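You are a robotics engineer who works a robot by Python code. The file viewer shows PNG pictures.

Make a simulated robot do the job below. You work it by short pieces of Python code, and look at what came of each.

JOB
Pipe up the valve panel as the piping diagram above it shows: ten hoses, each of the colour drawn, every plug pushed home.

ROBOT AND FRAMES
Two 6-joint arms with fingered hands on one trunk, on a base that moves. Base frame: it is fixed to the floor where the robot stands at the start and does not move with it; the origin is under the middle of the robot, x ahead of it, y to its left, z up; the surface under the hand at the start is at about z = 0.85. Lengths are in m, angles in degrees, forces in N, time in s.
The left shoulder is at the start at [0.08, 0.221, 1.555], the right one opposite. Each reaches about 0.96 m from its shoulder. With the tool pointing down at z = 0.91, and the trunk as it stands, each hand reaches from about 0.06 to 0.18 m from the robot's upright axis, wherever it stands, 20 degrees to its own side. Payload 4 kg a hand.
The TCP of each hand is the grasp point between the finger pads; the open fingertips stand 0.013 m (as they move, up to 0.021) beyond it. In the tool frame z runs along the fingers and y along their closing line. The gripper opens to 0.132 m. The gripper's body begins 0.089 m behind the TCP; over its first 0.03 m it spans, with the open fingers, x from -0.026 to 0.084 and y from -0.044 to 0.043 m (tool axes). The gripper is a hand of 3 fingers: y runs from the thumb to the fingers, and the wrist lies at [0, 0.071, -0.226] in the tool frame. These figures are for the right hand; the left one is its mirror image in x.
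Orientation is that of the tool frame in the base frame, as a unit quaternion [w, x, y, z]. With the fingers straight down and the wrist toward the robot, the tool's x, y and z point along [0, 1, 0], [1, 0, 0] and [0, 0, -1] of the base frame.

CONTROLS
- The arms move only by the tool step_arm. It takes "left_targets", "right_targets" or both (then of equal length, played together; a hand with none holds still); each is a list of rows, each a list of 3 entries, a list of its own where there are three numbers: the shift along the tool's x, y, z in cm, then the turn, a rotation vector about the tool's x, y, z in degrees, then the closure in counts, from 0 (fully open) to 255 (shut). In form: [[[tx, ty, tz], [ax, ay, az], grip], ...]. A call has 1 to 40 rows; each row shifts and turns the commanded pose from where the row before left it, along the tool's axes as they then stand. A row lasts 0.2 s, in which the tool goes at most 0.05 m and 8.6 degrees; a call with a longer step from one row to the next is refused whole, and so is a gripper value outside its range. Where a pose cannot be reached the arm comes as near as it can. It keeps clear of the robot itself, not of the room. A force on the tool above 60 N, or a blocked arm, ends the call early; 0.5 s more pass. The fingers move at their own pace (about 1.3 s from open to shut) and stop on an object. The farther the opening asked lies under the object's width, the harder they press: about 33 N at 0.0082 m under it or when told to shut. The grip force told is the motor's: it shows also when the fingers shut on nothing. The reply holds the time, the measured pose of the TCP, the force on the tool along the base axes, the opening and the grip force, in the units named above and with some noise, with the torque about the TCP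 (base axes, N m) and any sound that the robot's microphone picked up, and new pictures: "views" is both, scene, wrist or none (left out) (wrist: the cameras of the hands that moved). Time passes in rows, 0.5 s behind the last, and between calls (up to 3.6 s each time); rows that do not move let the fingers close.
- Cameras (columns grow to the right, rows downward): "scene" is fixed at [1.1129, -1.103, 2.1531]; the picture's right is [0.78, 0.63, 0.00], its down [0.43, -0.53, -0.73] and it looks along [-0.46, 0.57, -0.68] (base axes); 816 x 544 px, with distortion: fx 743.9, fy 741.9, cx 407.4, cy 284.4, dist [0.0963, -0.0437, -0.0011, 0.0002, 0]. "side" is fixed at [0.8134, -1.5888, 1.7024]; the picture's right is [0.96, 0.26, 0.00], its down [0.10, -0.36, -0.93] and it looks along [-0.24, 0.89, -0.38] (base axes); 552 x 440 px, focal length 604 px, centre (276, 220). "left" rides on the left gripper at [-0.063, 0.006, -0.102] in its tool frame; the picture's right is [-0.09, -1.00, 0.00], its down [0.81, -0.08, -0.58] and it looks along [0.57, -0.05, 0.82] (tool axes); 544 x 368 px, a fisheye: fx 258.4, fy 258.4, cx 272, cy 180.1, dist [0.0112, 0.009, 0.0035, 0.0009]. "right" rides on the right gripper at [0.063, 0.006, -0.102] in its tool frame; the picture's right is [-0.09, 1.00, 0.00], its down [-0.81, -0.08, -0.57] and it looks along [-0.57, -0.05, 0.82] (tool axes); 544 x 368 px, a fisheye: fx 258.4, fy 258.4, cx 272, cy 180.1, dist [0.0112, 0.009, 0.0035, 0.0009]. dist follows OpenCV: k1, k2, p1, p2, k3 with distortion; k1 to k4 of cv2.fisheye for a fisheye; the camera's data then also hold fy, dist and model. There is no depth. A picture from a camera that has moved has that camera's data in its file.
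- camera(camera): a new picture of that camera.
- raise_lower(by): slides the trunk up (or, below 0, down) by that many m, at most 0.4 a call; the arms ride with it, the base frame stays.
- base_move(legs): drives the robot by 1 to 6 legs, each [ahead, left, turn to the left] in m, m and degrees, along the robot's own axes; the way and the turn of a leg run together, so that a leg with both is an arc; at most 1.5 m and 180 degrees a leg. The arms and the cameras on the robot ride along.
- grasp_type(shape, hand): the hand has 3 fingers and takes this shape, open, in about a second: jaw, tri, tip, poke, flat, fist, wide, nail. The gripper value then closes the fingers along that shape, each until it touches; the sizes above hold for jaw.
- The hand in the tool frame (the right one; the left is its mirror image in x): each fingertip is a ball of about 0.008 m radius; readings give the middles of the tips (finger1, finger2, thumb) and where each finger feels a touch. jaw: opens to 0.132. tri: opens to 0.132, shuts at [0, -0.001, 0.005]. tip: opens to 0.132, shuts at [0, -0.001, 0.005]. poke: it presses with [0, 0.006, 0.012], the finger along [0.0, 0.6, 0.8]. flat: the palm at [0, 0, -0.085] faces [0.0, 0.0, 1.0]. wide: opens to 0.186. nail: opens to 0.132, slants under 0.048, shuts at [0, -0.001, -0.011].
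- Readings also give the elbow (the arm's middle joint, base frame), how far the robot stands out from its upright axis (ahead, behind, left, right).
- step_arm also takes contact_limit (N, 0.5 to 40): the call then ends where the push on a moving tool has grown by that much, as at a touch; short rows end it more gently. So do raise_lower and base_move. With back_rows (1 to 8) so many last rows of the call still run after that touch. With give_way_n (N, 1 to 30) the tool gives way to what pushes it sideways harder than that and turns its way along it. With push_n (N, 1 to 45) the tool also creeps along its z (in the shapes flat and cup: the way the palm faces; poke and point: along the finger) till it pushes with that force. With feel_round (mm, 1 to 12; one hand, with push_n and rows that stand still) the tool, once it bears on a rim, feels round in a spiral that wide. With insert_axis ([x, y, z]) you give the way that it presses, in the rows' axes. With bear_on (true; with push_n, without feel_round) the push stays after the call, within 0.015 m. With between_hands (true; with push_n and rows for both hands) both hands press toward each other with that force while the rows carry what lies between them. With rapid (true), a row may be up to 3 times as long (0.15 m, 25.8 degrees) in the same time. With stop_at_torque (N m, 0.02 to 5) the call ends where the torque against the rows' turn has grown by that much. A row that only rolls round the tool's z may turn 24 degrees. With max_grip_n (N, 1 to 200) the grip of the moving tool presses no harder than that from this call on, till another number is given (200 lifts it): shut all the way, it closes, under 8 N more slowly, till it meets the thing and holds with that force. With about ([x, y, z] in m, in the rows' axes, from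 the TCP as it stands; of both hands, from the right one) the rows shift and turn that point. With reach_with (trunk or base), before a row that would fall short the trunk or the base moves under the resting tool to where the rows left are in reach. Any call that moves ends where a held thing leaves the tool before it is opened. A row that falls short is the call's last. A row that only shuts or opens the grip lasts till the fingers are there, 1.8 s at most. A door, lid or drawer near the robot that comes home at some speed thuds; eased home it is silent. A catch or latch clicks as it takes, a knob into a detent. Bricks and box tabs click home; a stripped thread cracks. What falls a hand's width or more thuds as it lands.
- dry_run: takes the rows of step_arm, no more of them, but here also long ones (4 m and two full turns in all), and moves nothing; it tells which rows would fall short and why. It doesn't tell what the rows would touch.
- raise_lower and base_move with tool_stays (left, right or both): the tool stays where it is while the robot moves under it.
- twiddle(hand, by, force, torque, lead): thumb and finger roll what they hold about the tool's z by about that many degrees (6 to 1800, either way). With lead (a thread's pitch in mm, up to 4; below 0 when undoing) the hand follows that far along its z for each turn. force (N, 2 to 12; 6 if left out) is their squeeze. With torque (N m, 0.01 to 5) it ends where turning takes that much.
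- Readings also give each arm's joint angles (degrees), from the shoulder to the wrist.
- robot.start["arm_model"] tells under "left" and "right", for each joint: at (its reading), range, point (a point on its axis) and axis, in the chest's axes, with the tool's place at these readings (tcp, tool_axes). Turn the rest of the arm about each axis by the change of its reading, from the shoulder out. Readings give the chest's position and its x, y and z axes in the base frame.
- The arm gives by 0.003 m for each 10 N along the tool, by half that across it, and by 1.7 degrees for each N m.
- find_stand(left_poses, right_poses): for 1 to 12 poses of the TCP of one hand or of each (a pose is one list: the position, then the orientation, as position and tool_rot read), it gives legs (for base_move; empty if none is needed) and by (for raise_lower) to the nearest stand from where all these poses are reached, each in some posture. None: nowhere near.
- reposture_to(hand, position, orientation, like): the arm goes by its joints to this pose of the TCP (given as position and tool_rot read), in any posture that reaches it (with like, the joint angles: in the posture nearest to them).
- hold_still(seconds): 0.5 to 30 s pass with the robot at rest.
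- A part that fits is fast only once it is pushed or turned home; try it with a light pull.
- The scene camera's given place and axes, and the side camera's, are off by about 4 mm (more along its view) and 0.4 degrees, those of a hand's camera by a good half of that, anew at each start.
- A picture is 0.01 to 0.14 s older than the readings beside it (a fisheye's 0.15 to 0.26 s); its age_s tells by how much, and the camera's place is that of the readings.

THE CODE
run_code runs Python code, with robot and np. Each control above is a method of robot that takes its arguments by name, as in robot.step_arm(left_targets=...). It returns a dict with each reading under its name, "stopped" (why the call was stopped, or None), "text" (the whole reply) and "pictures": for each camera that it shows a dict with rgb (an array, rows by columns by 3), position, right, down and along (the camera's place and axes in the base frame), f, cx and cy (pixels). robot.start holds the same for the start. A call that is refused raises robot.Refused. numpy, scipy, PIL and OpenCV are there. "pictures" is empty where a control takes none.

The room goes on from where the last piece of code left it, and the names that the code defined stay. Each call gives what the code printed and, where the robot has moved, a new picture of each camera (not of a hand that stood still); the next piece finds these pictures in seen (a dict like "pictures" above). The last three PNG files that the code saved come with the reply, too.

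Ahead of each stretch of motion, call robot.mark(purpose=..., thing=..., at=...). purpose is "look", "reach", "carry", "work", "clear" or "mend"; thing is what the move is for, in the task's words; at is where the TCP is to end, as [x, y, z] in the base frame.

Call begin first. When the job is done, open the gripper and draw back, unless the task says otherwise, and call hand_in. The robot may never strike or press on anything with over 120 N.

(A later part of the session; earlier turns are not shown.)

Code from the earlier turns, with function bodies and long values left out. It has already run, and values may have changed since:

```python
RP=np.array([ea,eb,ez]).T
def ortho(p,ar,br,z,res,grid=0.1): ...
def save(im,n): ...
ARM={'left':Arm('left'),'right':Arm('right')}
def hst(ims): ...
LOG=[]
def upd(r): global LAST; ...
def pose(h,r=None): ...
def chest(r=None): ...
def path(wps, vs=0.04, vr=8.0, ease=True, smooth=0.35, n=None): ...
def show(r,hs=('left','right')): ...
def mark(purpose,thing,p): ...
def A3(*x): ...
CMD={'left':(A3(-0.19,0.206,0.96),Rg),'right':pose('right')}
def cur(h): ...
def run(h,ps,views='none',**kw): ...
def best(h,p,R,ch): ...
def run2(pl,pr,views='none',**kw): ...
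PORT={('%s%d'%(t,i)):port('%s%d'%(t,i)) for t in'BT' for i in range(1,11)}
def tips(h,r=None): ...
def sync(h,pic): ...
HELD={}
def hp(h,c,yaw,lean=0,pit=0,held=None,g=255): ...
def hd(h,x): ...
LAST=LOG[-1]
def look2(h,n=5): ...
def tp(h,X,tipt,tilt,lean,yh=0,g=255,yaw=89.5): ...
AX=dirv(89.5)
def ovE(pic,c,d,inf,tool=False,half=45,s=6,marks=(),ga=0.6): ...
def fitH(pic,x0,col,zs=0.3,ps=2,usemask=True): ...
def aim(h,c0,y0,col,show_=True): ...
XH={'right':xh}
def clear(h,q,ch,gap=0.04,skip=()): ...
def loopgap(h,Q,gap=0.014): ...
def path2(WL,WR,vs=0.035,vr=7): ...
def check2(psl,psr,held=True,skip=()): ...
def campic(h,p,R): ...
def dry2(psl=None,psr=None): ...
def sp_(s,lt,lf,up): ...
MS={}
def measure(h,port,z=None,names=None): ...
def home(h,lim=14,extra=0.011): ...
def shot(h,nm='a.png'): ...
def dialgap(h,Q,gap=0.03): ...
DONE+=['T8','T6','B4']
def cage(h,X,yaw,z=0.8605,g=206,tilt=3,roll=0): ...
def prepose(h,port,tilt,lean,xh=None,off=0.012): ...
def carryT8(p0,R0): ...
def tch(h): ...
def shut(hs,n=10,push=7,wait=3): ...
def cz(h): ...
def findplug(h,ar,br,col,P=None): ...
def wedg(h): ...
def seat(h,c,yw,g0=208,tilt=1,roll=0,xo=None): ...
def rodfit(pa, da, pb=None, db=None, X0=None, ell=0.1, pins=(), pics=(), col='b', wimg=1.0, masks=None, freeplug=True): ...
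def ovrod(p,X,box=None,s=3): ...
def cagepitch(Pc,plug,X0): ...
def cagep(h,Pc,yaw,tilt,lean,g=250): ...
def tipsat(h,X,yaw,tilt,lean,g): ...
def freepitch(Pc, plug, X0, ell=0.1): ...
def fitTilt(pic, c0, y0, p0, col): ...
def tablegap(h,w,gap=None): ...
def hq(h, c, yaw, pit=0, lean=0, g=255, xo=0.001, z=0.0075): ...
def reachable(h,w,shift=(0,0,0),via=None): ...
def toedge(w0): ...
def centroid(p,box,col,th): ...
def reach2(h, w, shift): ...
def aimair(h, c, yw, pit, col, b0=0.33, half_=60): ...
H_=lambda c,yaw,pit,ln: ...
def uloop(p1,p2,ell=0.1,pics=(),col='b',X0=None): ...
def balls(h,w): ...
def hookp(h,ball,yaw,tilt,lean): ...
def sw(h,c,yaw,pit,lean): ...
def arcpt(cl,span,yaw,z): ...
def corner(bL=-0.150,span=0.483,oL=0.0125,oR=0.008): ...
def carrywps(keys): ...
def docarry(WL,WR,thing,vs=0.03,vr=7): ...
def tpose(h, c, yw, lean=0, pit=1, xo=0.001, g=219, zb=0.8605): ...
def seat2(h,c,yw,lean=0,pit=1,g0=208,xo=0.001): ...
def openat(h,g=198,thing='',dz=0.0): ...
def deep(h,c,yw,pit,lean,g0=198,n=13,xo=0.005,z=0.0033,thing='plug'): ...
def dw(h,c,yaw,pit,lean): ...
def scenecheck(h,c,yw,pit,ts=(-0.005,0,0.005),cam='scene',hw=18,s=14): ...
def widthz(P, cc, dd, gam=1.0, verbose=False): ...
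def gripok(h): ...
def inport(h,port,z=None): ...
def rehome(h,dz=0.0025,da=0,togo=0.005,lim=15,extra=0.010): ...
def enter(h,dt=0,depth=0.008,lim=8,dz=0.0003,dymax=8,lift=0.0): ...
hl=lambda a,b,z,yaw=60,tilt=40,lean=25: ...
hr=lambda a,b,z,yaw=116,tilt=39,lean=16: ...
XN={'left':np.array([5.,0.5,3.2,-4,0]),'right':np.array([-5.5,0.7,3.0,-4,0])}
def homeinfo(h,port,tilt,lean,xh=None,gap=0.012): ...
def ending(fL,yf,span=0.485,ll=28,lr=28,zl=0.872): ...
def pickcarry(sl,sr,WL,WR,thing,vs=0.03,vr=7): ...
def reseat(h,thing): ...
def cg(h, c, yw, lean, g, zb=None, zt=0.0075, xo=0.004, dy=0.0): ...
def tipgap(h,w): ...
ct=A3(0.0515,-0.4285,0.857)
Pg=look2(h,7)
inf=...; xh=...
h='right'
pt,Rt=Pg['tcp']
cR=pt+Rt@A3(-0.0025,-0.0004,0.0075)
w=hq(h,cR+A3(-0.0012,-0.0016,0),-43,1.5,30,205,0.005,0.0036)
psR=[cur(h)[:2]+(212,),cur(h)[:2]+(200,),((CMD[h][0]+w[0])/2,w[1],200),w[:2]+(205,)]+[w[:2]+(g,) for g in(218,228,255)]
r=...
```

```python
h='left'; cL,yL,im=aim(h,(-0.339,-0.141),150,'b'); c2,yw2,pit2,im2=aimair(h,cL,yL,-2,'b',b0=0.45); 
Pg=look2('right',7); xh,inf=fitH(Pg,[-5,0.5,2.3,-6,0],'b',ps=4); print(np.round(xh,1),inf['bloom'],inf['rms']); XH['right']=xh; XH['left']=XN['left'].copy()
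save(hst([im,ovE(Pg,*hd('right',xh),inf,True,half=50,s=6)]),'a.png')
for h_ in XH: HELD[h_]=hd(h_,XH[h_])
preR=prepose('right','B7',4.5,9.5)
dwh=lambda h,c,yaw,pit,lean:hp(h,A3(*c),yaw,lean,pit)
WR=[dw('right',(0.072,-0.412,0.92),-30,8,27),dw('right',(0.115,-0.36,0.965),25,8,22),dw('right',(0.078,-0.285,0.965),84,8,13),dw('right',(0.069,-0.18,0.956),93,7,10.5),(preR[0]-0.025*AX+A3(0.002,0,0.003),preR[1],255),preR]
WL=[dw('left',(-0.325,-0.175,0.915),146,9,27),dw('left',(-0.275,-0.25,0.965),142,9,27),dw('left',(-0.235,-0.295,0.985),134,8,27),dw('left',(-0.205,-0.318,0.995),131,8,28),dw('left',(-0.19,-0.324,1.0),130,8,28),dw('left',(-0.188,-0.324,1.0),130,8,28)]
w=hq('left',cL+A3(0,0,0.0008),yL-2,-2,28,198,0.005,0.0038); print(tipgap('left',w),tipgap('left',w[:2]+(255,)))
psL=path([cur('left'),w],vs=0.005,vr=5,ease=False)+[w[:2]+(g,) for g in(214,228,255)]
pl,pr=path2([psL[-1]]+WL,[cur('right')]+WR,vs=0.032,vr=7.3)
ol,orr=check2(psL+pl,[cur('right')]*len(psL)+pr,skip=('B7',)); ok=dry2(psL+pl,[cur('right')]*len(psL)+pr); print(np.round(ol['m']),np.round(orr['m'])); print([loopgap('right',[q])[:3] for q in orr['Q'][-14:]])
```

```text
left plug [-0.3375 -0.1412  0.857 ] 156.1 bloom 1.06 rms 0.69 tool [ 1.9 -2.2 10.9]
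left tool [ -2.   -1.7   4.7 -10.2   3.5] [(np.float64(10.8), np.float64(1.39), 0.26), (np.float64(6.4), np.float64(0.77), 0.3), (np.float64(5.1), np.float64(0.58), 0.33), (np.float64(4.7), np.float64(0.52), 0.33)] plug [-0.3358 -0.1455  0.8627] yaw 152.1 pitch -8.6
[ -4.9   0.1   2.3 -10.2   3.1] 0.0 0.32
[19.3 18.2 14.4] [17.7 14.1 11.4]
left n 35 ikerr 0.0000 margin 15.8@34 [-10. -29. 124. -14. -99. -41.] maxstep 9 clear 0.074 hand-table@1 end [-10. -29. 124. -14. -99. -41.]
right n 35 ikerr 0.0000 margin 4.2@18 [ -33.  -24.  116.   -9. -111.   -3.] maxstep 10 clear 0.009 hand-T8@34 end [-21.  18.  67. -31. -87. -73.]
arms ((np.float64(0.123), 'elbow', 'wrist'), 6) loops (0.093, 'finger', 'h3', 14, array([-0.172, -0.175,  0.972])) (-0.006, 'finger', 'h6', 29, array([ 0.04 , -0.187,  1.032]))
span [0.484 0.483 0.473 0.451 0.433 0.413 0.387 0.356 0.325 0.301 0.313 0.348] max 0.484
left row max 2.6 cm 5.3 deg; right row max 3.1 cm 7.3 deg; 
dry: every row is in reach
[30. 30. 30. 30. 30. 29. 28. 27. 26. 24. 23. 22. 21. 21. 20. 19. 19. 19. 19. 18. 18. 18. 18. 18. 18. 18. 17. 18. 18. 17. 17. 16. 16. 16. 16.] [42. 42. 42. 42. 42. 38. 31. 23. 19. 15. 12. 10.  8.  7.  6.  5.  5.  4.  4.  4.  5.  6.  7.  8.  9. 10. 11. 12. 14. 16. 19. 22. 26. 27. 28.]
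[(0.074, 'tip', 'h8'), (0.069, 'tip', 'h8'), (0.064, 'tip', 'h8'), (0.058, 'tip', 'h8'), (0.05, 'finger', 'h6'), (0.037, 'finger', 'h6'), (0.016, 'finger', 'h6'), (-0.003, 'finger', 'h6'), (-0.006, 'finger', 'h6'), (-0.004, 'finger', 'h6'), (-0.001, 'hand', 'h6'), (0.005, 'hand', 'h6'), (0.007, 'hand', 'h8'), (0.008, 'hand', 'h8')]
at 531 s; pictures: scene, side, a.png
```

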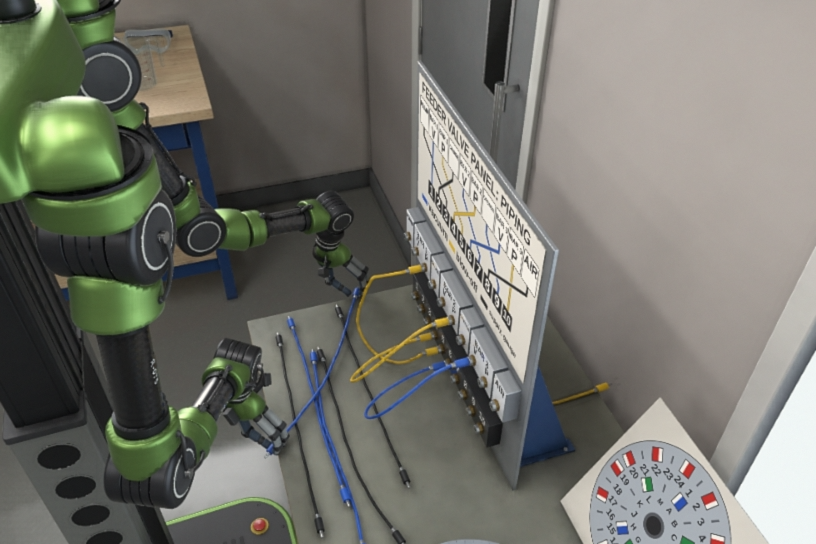

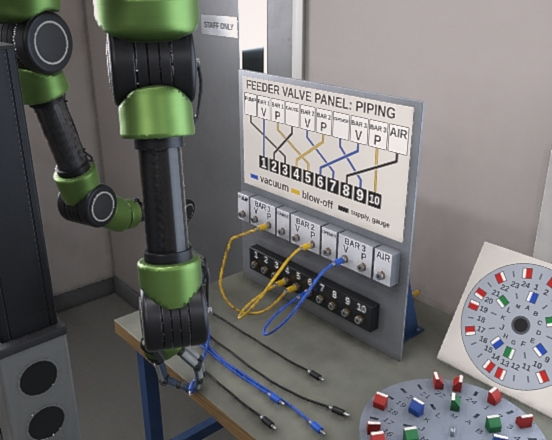

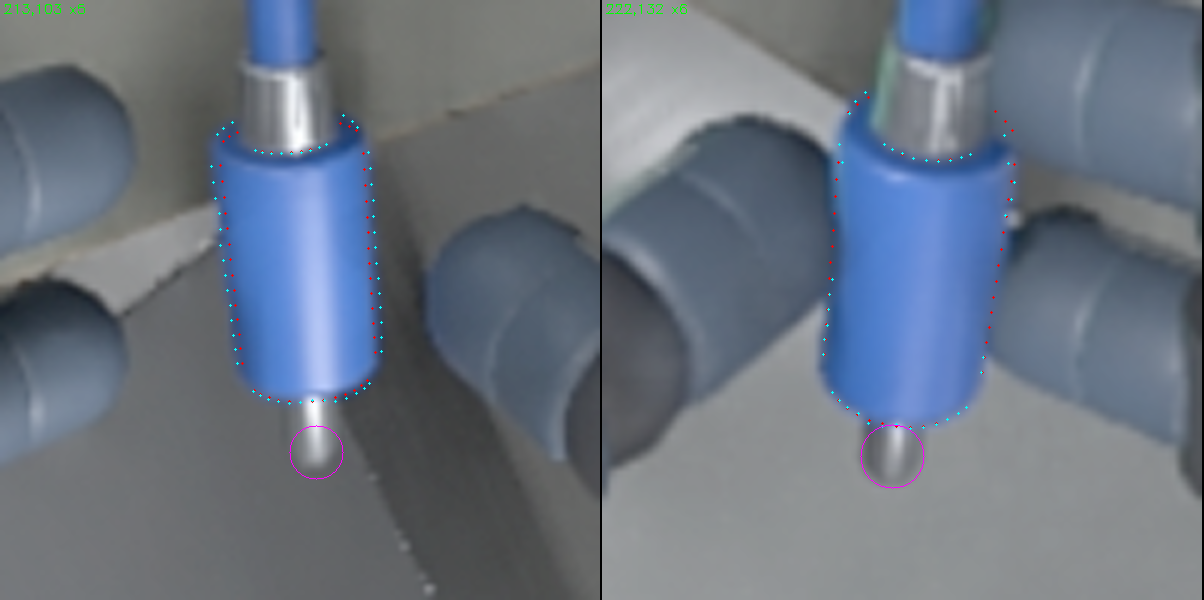

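```python
h='left'; Pl=look2(h,5); sync(h,Pl); pt,Rt=Pl['tcp']; cL=pt+Rt@A3(0.0006,-0.002,0.0088); print(cL)
w=hq('left',cL,153,-2.5,28,198,0.005,0.0038); print(tipgap('left',w),tipgap('left',w[:2]+(255,)))
psL=path([cur('left'),w],vs=0.005,vr=5,ease=False)+[w[:2]+(g,) for g in(214,228,255)]
WR[2]=dw('right',(0.083,-0.285,0.965),84,8,13); WR[3]=dw('right',(0.077,-0.18,0.956),93,7,11); WR[4]=(preR[0]-0.025*AX+A3(0.005,0,0.003),preR[1],255)
pl,pr=path2([psL[-1]]+WL,[cur('right')]+WR,vs=0.034,vr=7.6)
ol,orr=check2(psL+pl,[cur('right')]*len(psL)+pr,skip=('B7',)); ok=dry2(psL+pl,[cur('right')]*len(psL)+pr)
if ok and orr['clear']>0.004:
    mark('reach','blue hose, left plug: deep grip',w[0]); r=run(h,psL,max_grip_n=13); tch(h); print(wedg(h),cz(h)); tch('right'); print(wedg('right'))
    if gripok(h) and -15<wedg(h)<10 and gripok('right'):
        pl,pr=path2([cur('left')]+WL,[cur('right')]+WR,vs=0.034,vr=7.6)
        mark('carry','blue hose to port 7',preR[0]); r=run2(pl,pr,views='wrist'); show(r); tch('left'); tch('right'); print(wedg('left'),wedg('right'))
```

```text
[-0.3369 -0.1426  0.8589]
[19.9 19.5 14.1] [18.  15.4 11.3]
left n 33 ikerr 0.0000 margin 15.8@32 [-10. -29. 124. -14. -99. -41.] maxstep 9 clear 0.075 hand-table@1 end [-10. -29. 124. -14. -99. -41.]
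right n 33 ikerr 0.0000 margin 4.2@17 [ -33.  -25.  116.   -9. -111.   -3.] maxstep 10 clear 0.009 hand-T8@32 end [-21.  18.  67. -31. -87. -73.]
arms ((np.float64(0.123), 'elbow', 'wrist'), 6) loops (0.093, 'finger', 'h3', 13, array([-0.172, -0.175,  0.972])) (-0.007, 'finger', 'h8', 27, array([ 0.129, -0.209,  0.99 ]))
span [0.484 0.481 0.472 0.449 0.429 0.407 0.378 0.346 0.317 0.311 0.339] max 0.484
left row max 2.6 cm 5.6 deg; right row max 3.5 cm 7.8 deg; 
dry: every row is in reach
left gap 11.3 gf 11.5 tips [[11.5, 4.0], [10.5, 3.8], [-12.0, 2.9]] d [[2.6, -4.9, 2.1], [-1.7, -5.7, 1.9], [-1.3, 3.7, 4.7]]  
36.30287212136194 6.750000000000001
right gap 13.0 gf 10.1 tips [[14.5, 4.9], [12.8, 4.8], [-12.8, 3.0]] d [[-3.2, -5.5, -2.0], [1.0, -5.4, -1.8], [-1.8, 6.7, 0.5]]  
-7.470567186060089
at 534 s; pictures: scene, left, side
```

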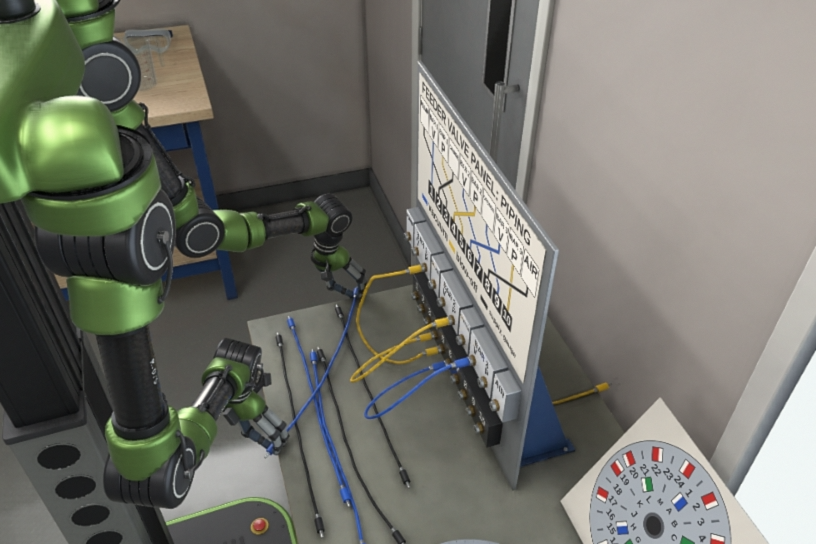

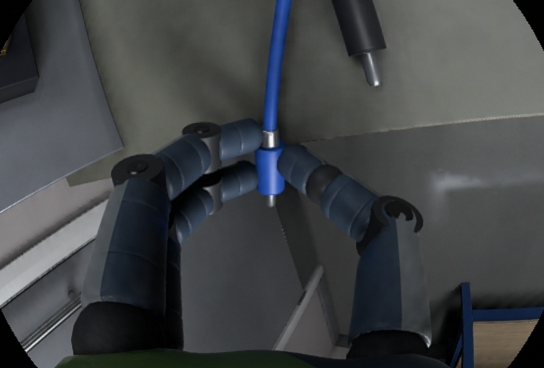

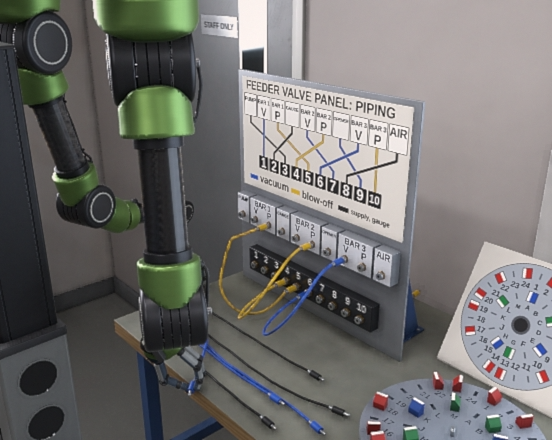

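```python
h='left'; show(LAST,(h,)); print(w[0],pose(h)[0]-w[0],tips(h),LAST['left_mean force'])
Pg=look2(h,7)
for z0 in(6,8.5):
    xh,inf=fitH(Pg,[5+0.6*(z0-3),0,z0,-4,0],'b',ps=8); print('in grip',np.round(xh,1),inf['bloom'],inf['rms'])
save(hst([ovE(Pg,*hd(h,xh),inf,True,half=55,s=6),ortho(Pg,(-0.39,-0.28),(-0.20,-0.08),0.85,0.0002,0.02)]),'b.png'); pt,Rt=Pg['tcp']; print(pt+Rt@xh[:3]/1000)
```

```text
left p [-0.334  -0.1453  0.8623] F [-1.7895 -0.9153  2.1   ] M [-0.0078  0.0306 -0.03  ] gap 0.0113 gf 11.5 q [ 18.5   8.   67.3  -6.7 -85.3 -45.3]
t 533.6 chest [-0.0069 -0.6459  1.5848] {'stopped': None, 'left_mean force': [-1.09, 0.22, 0.8], 'left_touch': [[-0.0097, 0.0066, 0.0061], [0.0104, 0.0048, 0.0057], [-0.0007, -0.0083, 0.0076]], 'right_mean force': [-0.03, 0.08, 0.35], 'right_touch': [[0.009, 0.009, 0.0029], [-0.0111, 0.0074, 0.003], [-0.0012, -0.0061, 0.0035]], "left joints allow a turn about the tool's z of": [100.0, -230.0]}
[-0.333  -0.1456  0.863 ] [-0.001   0.0003 -0.0007] [[-0.3177 -0.1401  0.8648]
 [-0.3399 -0.13    0.8634]
 [-0.3384 -0.1534  0.854 ]] [-1.09, 0.22, 0.8]
in grip [ 6.4 -1.5  5.9 -6.8  2.4] 1.0 0.29
in grip [ 8.  -1.6  8.4 -6.5  1.9] 1.42 0.31
[-0.3393 -0.1393  0.8539]
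at 534 s; pictures: b.png
```

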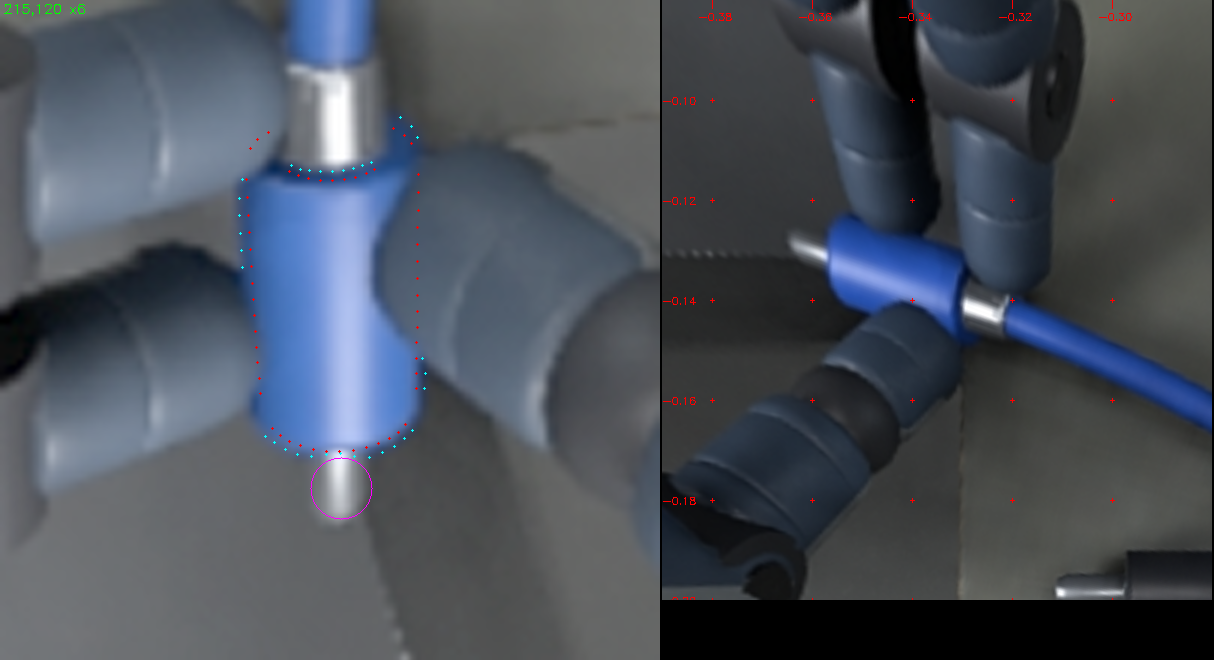

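```python
EA=-0.3305; h='left'; p,R=pose(h)[0],CMD[h][1]; CMD[h]=(p-np.array(LAST[h+'_contact_force'])@RP*0.0002,R); p2=p+A3(-0.006,0.001,-0.0003)
mark('mend','blue hose, left plug: further over the edge, grip anew',p2)
r=run(h,[((p+p2)/2+A3(0,0,0.001),R,255),(p2,R,255)]); tch(h); print(r['left_contact_force']); Pg=look2(h,5); xg,inf=fitH(Pg,[7.5,-1.6,7.8,-6.5,2],'b',ps=8); print('in grip',np.round(xg,1),inf['bloom'])
r=run(h,[(p2,R,212),(p2,R,198),(p2,R,198)],views='wrist'); tch('right')
```

```text
left gap 9.6 gf 12.9 tips [[11.6, 4.8], [10.6, 5.0], [-11.5, 3.0]] d [[1.6, -6.0, 1.9], [-1.3, -5.6, 1.8], [0.5, 4.3, 2.0]]  
[1.2, -1.8, 2.5]
in grip [ 6.8 -1.5  7.8 -6.6  3.5] 0.98
right gap 13.3 gf 13.2 tips [[14.5, 4.9], [12.8, 4.8], [-12.8, 3.0]] d [[-2.9, -5.2, -2.0], [0.9, -5.4, -2.3], [-1.9, 7.3, -1.1]]
at 536 s; pictures: scene, left, side
```

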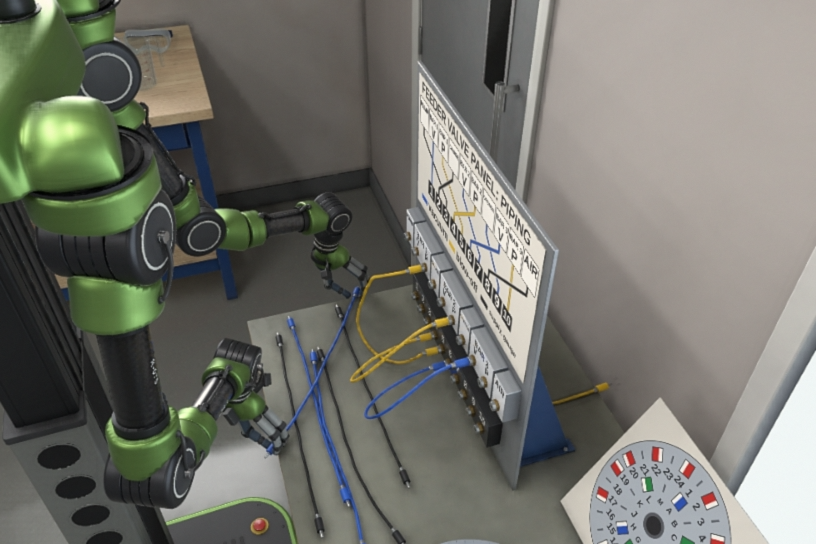

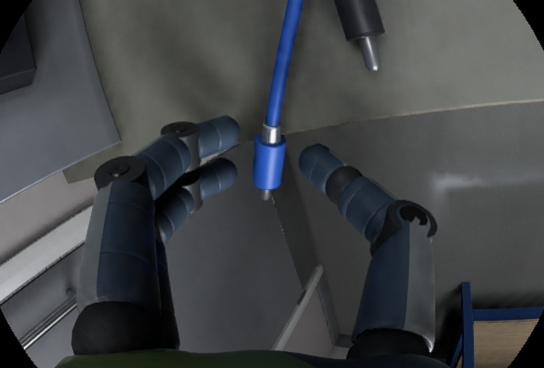

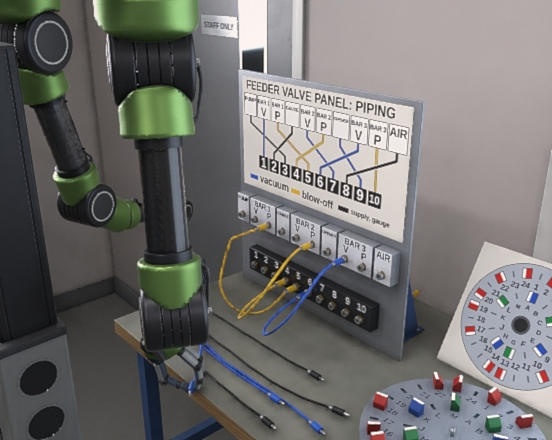

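```python
h='left'; Pl=look2(h,7); sync(h,Pl); pt,Rt=Pl['tcp']
for z0 in(5,7.5,10):
    xh,inf=fitH(Pl,[7.3+0.6*(z0-7.5),-2,z0,-6,2],'b',ps=8); cc,dd=hd(h,xh); d=Rt@dd; print(np.round(xh,1),inf['bloom'],inf['rms'],pt+Rt@cc,'yaw %.1f pit %.1f'%(np.degrees(np.arctan2(d[1],d[0])),np.degrees(np.arcsin(d[2]))))
    if z0==7.5: c=pt+Rt@cc; yw=np.degrees(np.arctan2(d[1],d[0])); pit=np.degrees(np.arcsin(d[2])); im=ovE(Pl,cc,dd,inf,True,half=50,s=5)
save(hst([im,scenecheck(h,c,yw,pit),scenecheck(h,c,yw,pit,cam='side')]),'a.png')
```

```text
[ 2.6 -0.2  5.  -1.   8.2] 1.1 0.28 [-0.3399 -0.1424  0.8578] yaw 149.9 pit -10.3
[ 4.1 -0.3  7.4 -0.9  7.6] 1.43 0.29 [-0.3407 -0.1408  0.8555] yaw 150.2 pit -9.7
[ 5.7 -0.4  9.9 -0.9  7. ] 1.75 0.32 [-0.3415 -0.1391  0.8532] yaw 150.4 pit -9.1
at 536 s; pictures: a.png
```

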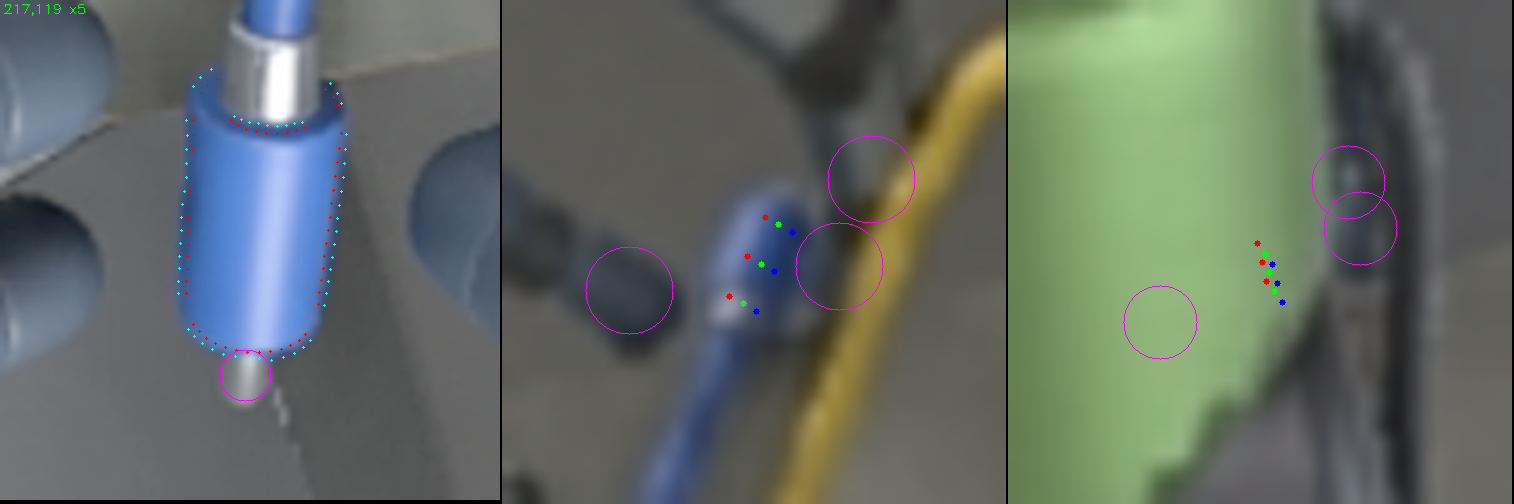

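```python
h='left'; w=hq('left',A3(-0.3409,-0.1409,0.8557),150,-8,28,198,0.0048,0.0036); print(tipgap('left',w),tipgap('left',w[:2]+(255,)))
psL=path([cur('left'),w],vs=0.004,vr=4,ease=False)+[w[:2]+(g,) for g in(214,228,255)]
pl,pr=path2([psL[-1]]+WL,[cur('right')]+WR,vs=0.034,vr=7.6)
if dry2(psL+pl,[cur('right')]*len(psL)+pr):
    mark('mend','blue hose, left plug: deep grip',w[0]); r=run(h,psL,max_grip_n=13); tch(h); print(wedg(h),cz(h),pose(h)[0]-w[0]); tch('right'); print(wedg('right'))
    if gripok(h) and -15<wedg(h)<10 and gripok('right'):
        pl,pr=path2([cur('left')]+WL,[cur('right')]+WR,vs=0.034,vr=7.6)
        mark('carry','blue hose to port 7',preR[0]); r=run2(pl,pr,views='wrist'); show(r); tch('left'); tch('right'); print(wedg('left'),wedg('right'))
```

```text
[16.  17.6 14.4] [14.7 13.6 11.1]
dry: every row is in reach
left gap 15.2 gf 12.9 tips [[13.0, 4.0], [13.5, 3.7], [-12.5, 2.3]] d [[2.8, -5.3, 0.6], [-0.7, -5.5, 1.2], [-0.2, 5.1, 2.1]]  
15.881775575016434 4.575 [-0.0023  0.0008 -0.0009]
right gap 13.3 gf 12.5 tips [[14.5, 4.9], [12.8, 4.8], [-12.8, 3.0]] d [[-3.4, -6.3, -2.5], [1.5, -6.0, -2.4], [-1.3, 6.7, -1.4]]  
-16.762678260658227
at 538 s; pictures: scene, left, side
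```

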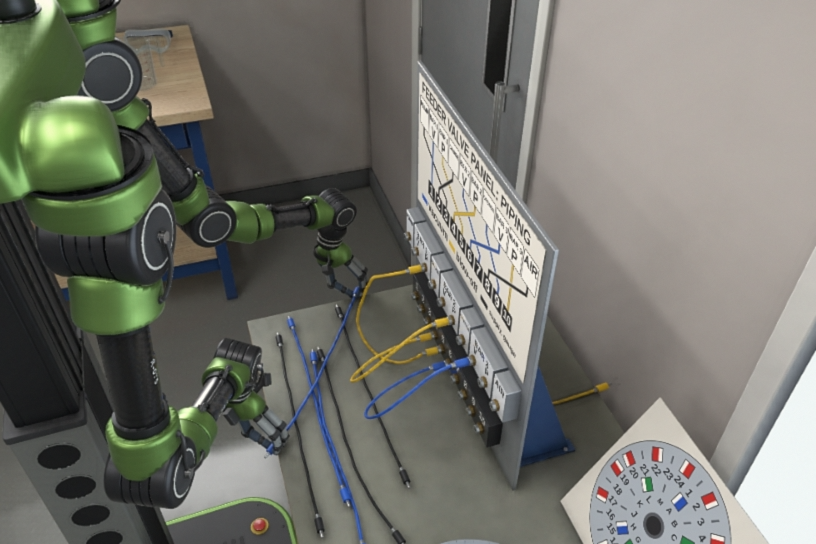

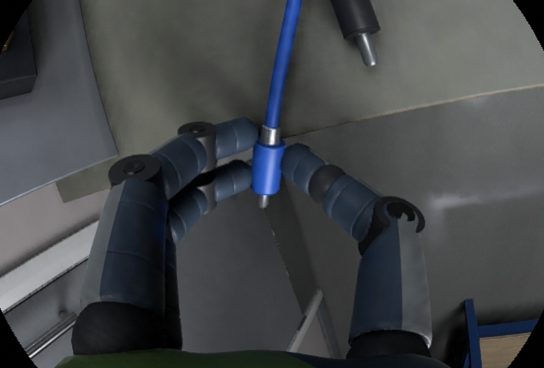

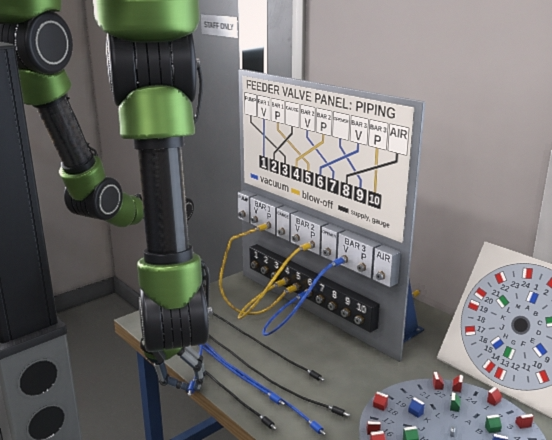

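```python
ims=[]
for h,x0 in(('right',[-4.9,0.1,2.3,-10,3]),('left',[5.5,0,5,-2,0])):
    Pg=look2(h,7); xh,inf=fitH(Pg,x0,'b',ps=4); print(h,np.round(xh,1),inf['bloom'],inf['rms']); ims.append(ovE(Pg,*hd(h,xh),inf,True,half=55,s=6))
save(hst(ims),'a.png')
for L_ in LOG[-12:]:
    if L_.get('right_touch') and all(L_['right_touch']): print(L_['clock'],np.round(np.array(L_['right_touch'])[:,2]*1000,1),L_['right_finger_gap'],L_['right_grasp_force'])
print(LAST['left_contact_force'],LAST['right_contact_force'],np.linalg.norm(pose('left')[0]-pose('right')[0]))
```

```text
right [-5.2  0.   2.3 -9.9  3.4] 0.04 0.31
left [ 5.3  0.3  5.   0.  -1. ] 1.22 0.29
514.8 [4.9 5.6 5.8] 0.0128 6.5
524.4 [6.5 5.3 5.1] 0.0159 12.2
524.9 [5.9 6.  5.3] 0.0152 12.8
528.9 [3.1 2.8 2.4] 0.0152 9.8
530.7 [2.4 2.8 3. ] 0.013 9.9
533.6 [2.9 3.  3.5] 0.013 10.1
534.8 [3.6 2.3 3.1] 0.013 10.0
536.2 [2.9 2.5 1.9] 0.0133 13.2
538.3 [2.4 2.4 1.6] 0.0133 12.5
[0.2, -0.8, -0.6] [-0.1, -0.3, -0.1] 0.47710533428164487
at 538 s; pictures: a.png
```

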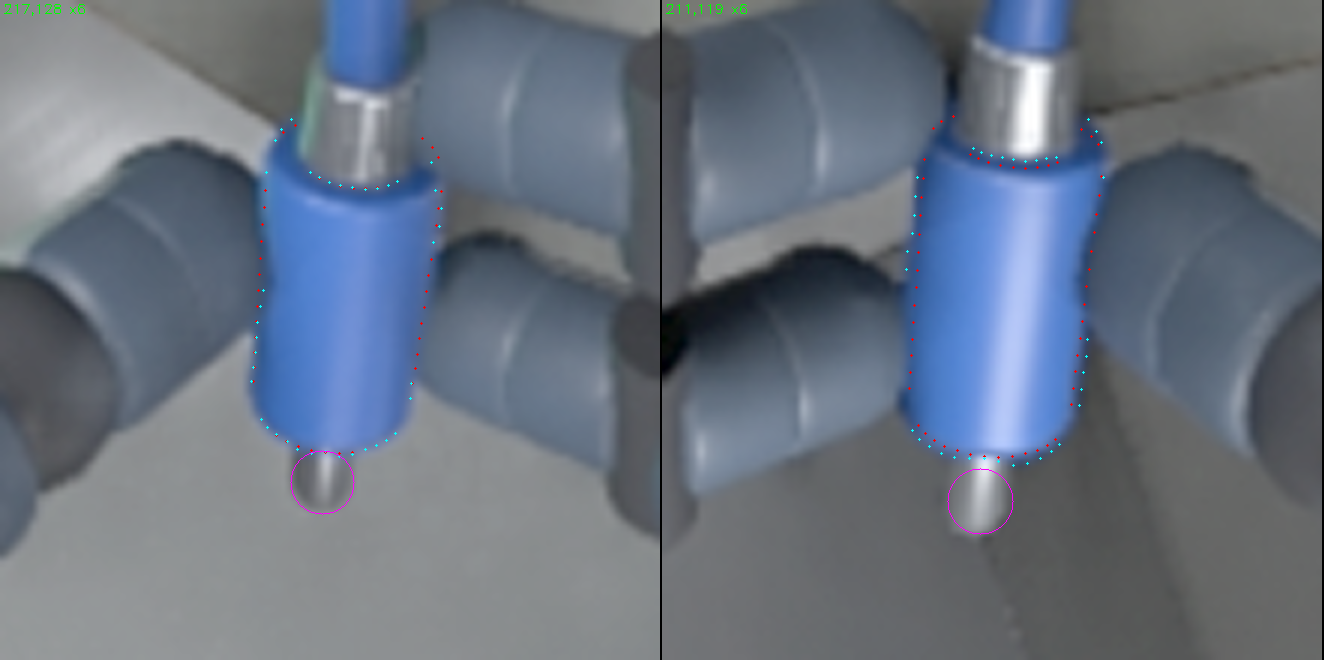

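```python
XH['left']=np.array([4.9,0.3,4.3,0,-1]); HELD['left']=hd('left',XH['left'])
pl,pr=path2([cur('left')]+WL,[cur('right')]+WR,vs=0.034,vr=7.6)
mark('carry','blue hose to port 7',preR[0]); r=run2(pl,pr,views='wrist'); show(r); tch('left'); tch('right'); print(wedg('left'),wedg('right'))
```

```text
left p [-0.1866 -0.3279  1.0046] F [ 0.7995 -0.3175  0.9   ] M [0.0228 0.0385 0.    ] gap 0.0141 gf 12.9 q [ -9.6 -29.9 125.2 -14.  -99.  -42. ]
right p [ 0.0602 -0.0861  0.9333] F [-0.2709  0.4203 -0.6   ] M [ 0.0006  0.0361 -0.03  ] gap 0.0136 gf 12.5 q [-21.4  17.2  67.1 -31.5 -86.9 -72.5]
t 544.7 chest [-0.0072 -0.6458  1.5853] {'stopped': None, 'left_touch': [[-0.0084, 0.0087, 0.0064], [0.011, 0.0067, 0.0041], [0.0005, -0.0064, 0.0047]], 'right_touch': [[0.0091, 0.0083, 0.0022], [-0.0112, 0.007, 0.0031], [-0.0017, -0.0059, 0.0016]], "left joints allow a turn about the tool's z of": [100.0, -100.0], "right joints allow a turn about the tool's z of": [260.0, -90.0]}
left gap 14.1 gf 12.9 tips [[12.8, 5.8], [13.0, 3.7], [-12.5, 2.3]] d [[4.0, -4.1, 0.6], [-0.1, -6.3, 0.4], [0.3, 6.1, 2.4]]  
right gap 13.6 gf 12.5 tips [[12.3, 4.5], [12.1, 3.6], [-12.3, 2.6]] d [[-3.2, -4.0, -2.3], [0.4, -5.1, -0.5], [-1.2, 6.4, -1.0]]  
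13.728045757248955 -13.314889869043903
at 545 s; pictures: scene, right, left, side
```

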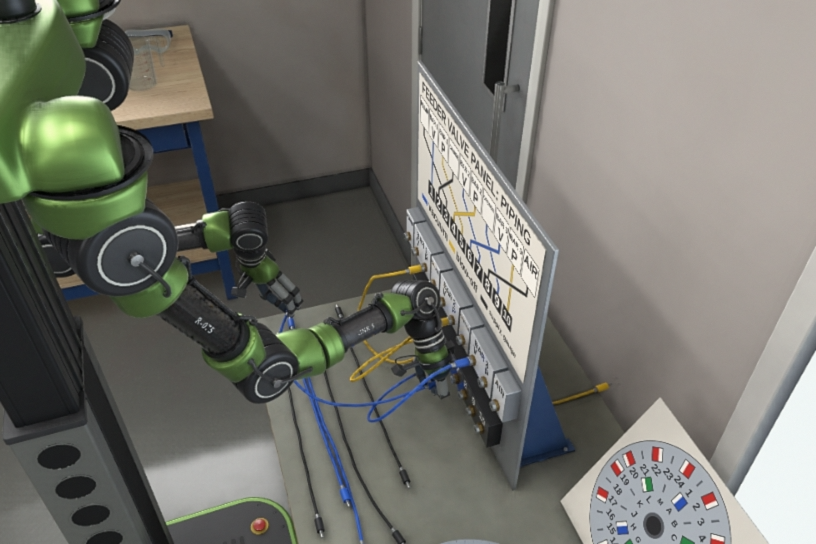

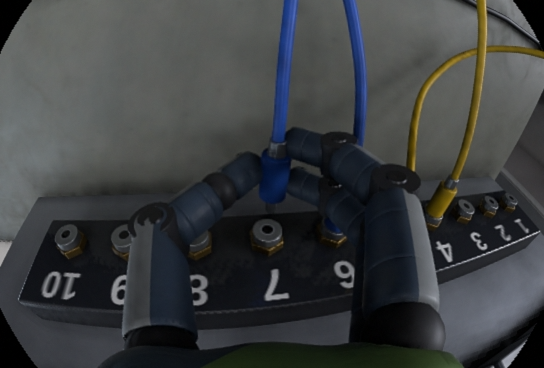

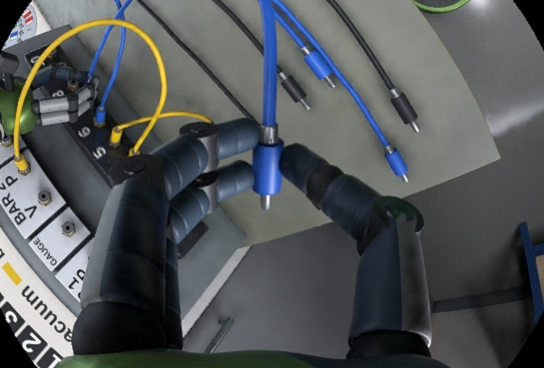

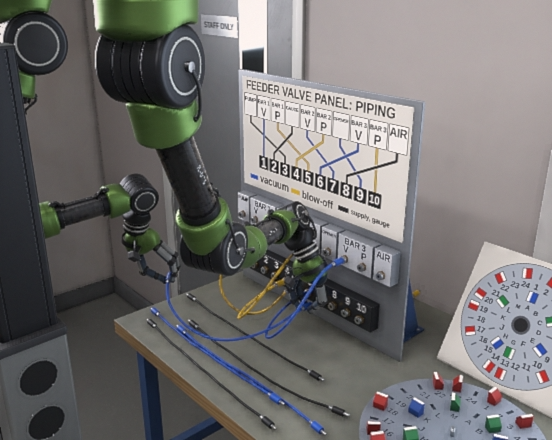

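```python
e=measure('right','B7',z=2.2)
for t in(4.5,5.5,6.5): print(t,homeinfo('right','B7',t,9.5,XH['right']))
```

```text
pnp [-0.5 -0.7 -1. ] [-0.02 -0.09  0.05] sd [0.3 0.4 0.5] {'B1': (-0.0, -0.1), 'B7': (0.0, 0.0), 'B10': (-0.0, -0.0)}
held [ -5.2   0.1   2.2 -10.5   2.3] bloom -0.14 rms 0.19 hole [ 0.  0. -0.] tip-hole [ -0.9 -13.   -1.5] yaw 88.8 pitch 2.1 tilt 4.6
4.5 (31, (-0.0043, 'flange', 'T7'), (0.01, 'hand', 'h8'))
5.5 (31, (-0.0017, 'flange', 'T7'), (0.01, 'hand', 'h8'))
6.5 (32, (0.0009, 'flange', 'T7'), (0.01, 'hand', 'h8'))
at 545 s; pictures: a.png
```

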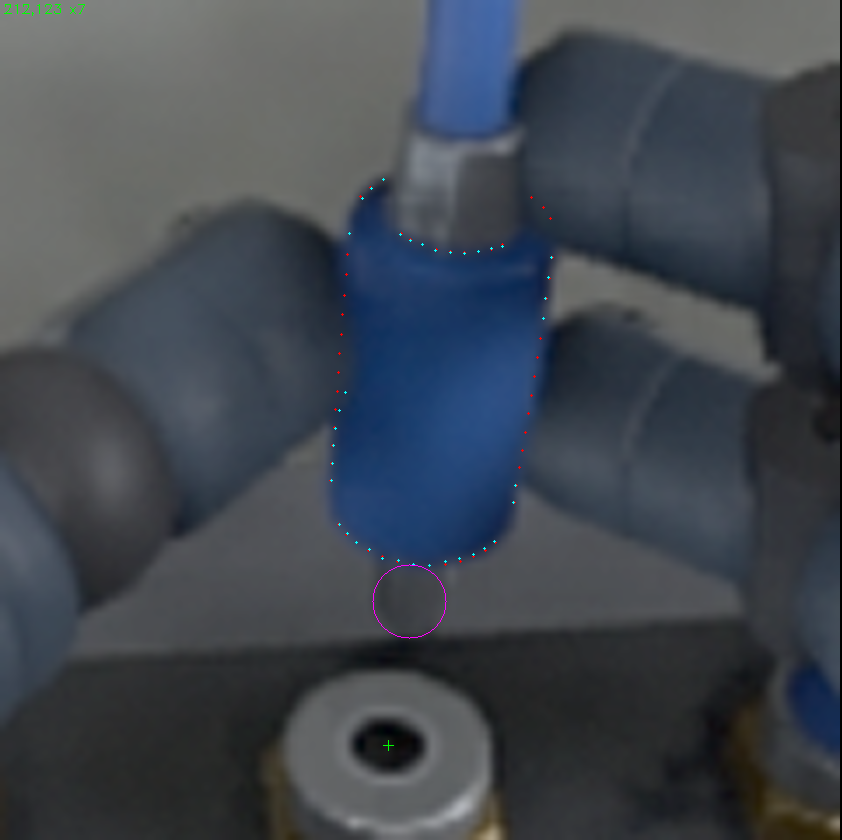

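```python
def insert(h,dt,dz=0.0008,lift=0.0025):
    r=enter(h,dt=dt,dz=dz,lift=lift)
    if MS[h]['got']>0.0035:
        r=home(h)
        if MS[h]['port'] not in DONE:
            F=np.array(r[h+'_contact_force'])@RP
            if abs(F[2])>1.2 and MS[h]['got']>0.006 and abs((np.array(r[h+'_moment'])@RP)[0])<0.25: r=rehome(h,0.0025*np.sign(F[2]),float(np.clip(F[0]*0.0005,-0.001,0.001)),lim=14)
    print(DONE); return r
r=insert('right',1.2); tch('left')
```

```text
enter: depth 7.5 F [-0.3 -3.3 -1.9] M [-0.09 -0.02  0.  ]  None
right gap 11.9 gf 18.2 tips [[12.9, 4.4], [11.7, 4.9], [-12.3, 2.6]] d [[-3.9, -4.3, -0.2], [2.1, -4.1, -1.1], [-0.2, 5.9, 0.3]]  
home: depth 15.0 F [-1.4 -7.4  1.3] M [-0.04  0.03 -0.01] stopped HEARD snap
right gap 0.0124 gf 19.9 touch [[0.0083, 0.0096, 0.004], [-0.0115, 0.0084, 0.0031], [-0.0012, -0.004, 0.0019]] [-26, -19, -1]
['T3', 'B5', 'B6', 'T8', 'B4', 'T6', 'B7']
left gap 14.1 gf 12.7 tips [[12.8, 5.8], [13.0, 3.7], [-12.5, 2.3]] d [[4.2, -4.8, 0.6], [0.0, -5.5, -0.3], [0.9, 5.5, 2.6]] snap stopped in row 9 (right hand): the force on the tool changed by as much as was asked; the commanded pose now lies on the row's line, as far along as the tool got
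at 550 s; pictures: scene, right, side
```

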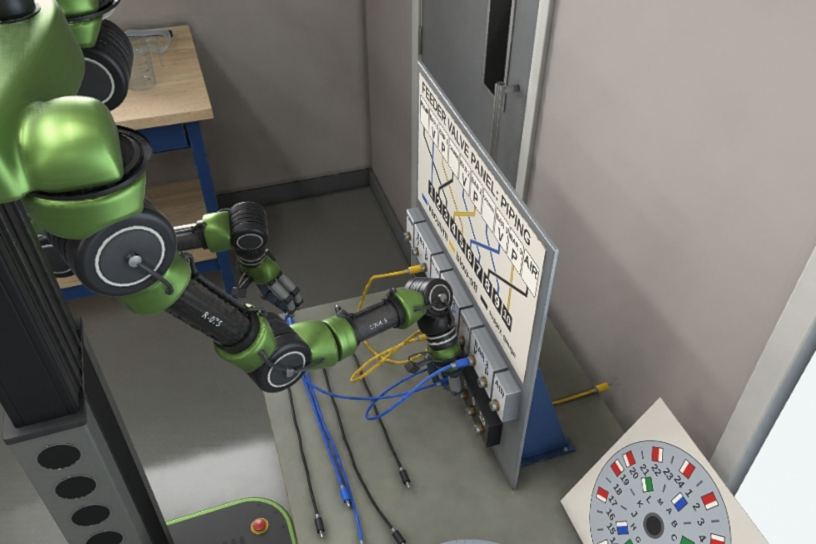

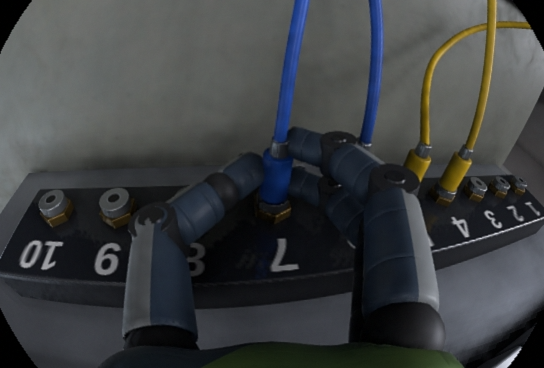

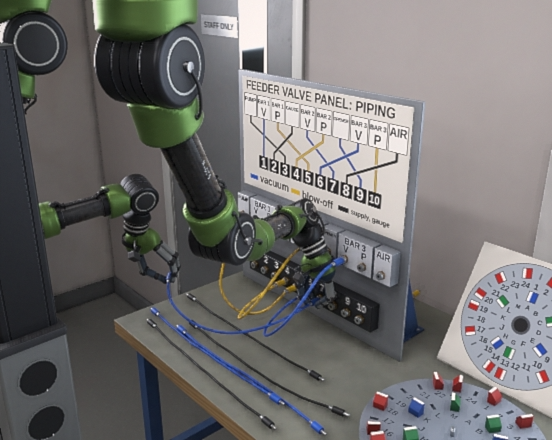

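```python
def hinfo(h,port,tilt,lean,done,da=0,db=0,gap=0.012):
    global DONE
    old=DONE; DONE=done; ch=chest(); ch=(ch[0]+A3(da,db,0),ch[1])
    xh=XN[h]; cc,dd=hd(h,xh); w=tp(h,PORT[port]+0.013*AX,cc+0.026*dd,tilt,lean,xh[3]); q=best(h,w[0],w[1],ch)
    o=None if q is None else (int(ARM[h].margin(q)),int(q[2]))+clear(h,q,ch,gap,skip=(port,('tip','topblk'),('tip','botblk'),'dial'))
    DONE=old; return o
D0=DONE+['T5']
plans=[('left','B8',6.5,(-35,-30,6),D0),('right','B8',6.5,(30,35,40),D0),('right','T10',0,(5,15),D0+['B8']),('left','T10',0,(12,),D0+['B8']),
('right','B9',6.5,(14,17,20),D0+['B8','T10']),('left','T7',0,(8,14),D0+['B8','T10','B9']),
('right','B10',6.5,(0,3,6),D0+['B8','T10','B9','T7']),('left','B10',6.5,(0,3),D0+['B8','T10','B9','T7']),('left','T9',0,(8,14),D0+['B8','T10','B9','T7','B10']),('right','T9',0,(8,14),D0+['B8','T10','B9','T7','B10'])]
for h,port,tilt,leans,dn_ in plans:
    for ln in leans: print(h,port,ln,[ (da,hinfo(h,port,tilt,ln,dn_,da)) for da in(0,0.1,0.2)])
```

```text
left B8 -35 [(0, None), (0.1, None), (0.2, None)]
left B8 -30 [(0, None), (0.1, None), (0.2, None)]
left B8 6 [(0, None), (0.1, (29, 40, -0.0026, 'hand', 'T8')), (0.2, (28, 57, -0.0026, 'hand', 'T8'))]
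right B8 30 [(0, (37, 67, -0.0025, 'hand', 'T8')), (0.1, (37, 61, -0.0025, 'hand', 'T8')), (0.2, (39, 47, -0.0025, 'hand', 'T8'))]
right B8 35 [(0, (39, 66, 0.0012, 'flange', 'T9')), (0.1, (39, 61, 0.0012, 'flange', 'T9')), (0.2, (42, 49, 0.0012, 'flange', 'T9'))]
right B8 40 [(0, (41, 64, 0.0031, 'flange', 'T9')), (0.1, (42, 61, 0.0031, 'flange', 'T9')), (0.2, (45, 50, 0.0031, 'flange', 'T9'))]
right T10 5 [(0, (12, 86, 0.0095, 'finger', 'topblk')), (0.1, (7, 83, 0.0095, 'finger', 'topblk')), (0.2, (3, 76, 0.0095, 'finger', 'topblk'))]
right T10 15 [(0, (12, 87, 0.0102, 'finger', 'topblk')), (0.1, (8, 86, 0.0102, 'finger', 'topblk')), (0.2, (5, 80, 0.0102, 'finger', 'topblk'))]
left T10 12 [(0, None), (0.1, (12, 40, 0.0036, 'wrist', 'panel')), (0.2, (5, 64, 0.0073, 'wrist', 'panel'))]
right B9 14 [(0, (33, 67, -0.0007, 'hand', 'T8')), (0.1, (30, 60, -0.0007, 'hand', 'T8')), (0.2, (31, 45, -0.0007, 'hand', 'T8'))]
right B9 17 [(0, (34, 68, 0.0003, 'flange', 'T9')), (0.1, (31, 61, 0.0003, 'flange', 'T9')), (0.2, (32, 47, 0.0003, 'flange', 'T9'))]
right B9 20 [(0, (35, 68, 0.0004, 'flange', 'T9')), (0.1, (32, 62, 0.0004, 'flange', 'T9')), (0.2, (33, 50, 0.0004, 'flange', 'T9'))]
left T7 8 [(0, (6, 54, 0.0046, 'wrist', 'panel')), (0.1, (4, 71, 0.0083, 'wrist', 'panel')), (0.2, (6, 80, 0.0084, 'finger', 'topblk'))]
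left T7 14 [(0, (7, 59, 0.0047, 'wrist', 'panel')), (0.1, (5, 74, 0.0052, 'finger', 'T6')), (0.2, (7, 82, 0.0052, 'finger', 'T6'))]
right B10 0 [(0, (31, 64, 0.0003, 'flange', 'T9')), (0.1, (26, 56, 0.0003, 'flange', 'T9')), (0.2, (25, 38, 0.0003, 'flange', 'T9'))]
right B10 3 [(0, (32, 66, -0.0012, 'hand', 'T10')), (0.1, (27, 58, -0.0012, 'hand', 'T10')), (0.2, (26, 42, -0.0012, 'hand', 'T10'))]
right B10 6 [(0, (33, 67, -0.0055, 'hand', 'T10')), (0.1, (28, 60, -0.0055, 'hand', 'T10')), (0.2, (27, 46, -0.0055, 'hand', 'T10'))]
left B10 0 [(0, None), (0.1, None), (0.2, (27, 34, 0.0, 'flange', 'T10'))]
left B10 3 [(0, None), (0.1, None), (0.2, (27, 39, -0.0001, 'flange', 'T9'))]
left T9 8 [(0, None), (0.1, (6, 51, 0.0051, 'wrist', 'panel')), (0.2, (4, 69, 0.0088, 'wrist', 'panel'))]
left T9 14 [(0, (15, 17, 0.0012, 'wrist', 'panel')), (0.1, (8, 57, 0.0052, 'finger', 'T8')), (0.2, (5, 73, 0.0052, 'finger', 'T8'))]
right T9 8 [(0, (9, 86, 0.0092, 'finger', 'T10')), (0.1, (5, 81, 0.0092, 'finger', 'T10')), (0.2, (3, 71, 0.0088, 'wrist', 'panel'))]
right T9 14 [(0, (10, 87, 0.0051, 'finger', 'T10')), (0.1, (6, 83, 0.0051, 'finger', 'T10')), (0.2, (4, 74, 0.0051, 'finger', 'T10'))]
at 550 s; pictures: none, as the robot has not moved
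```

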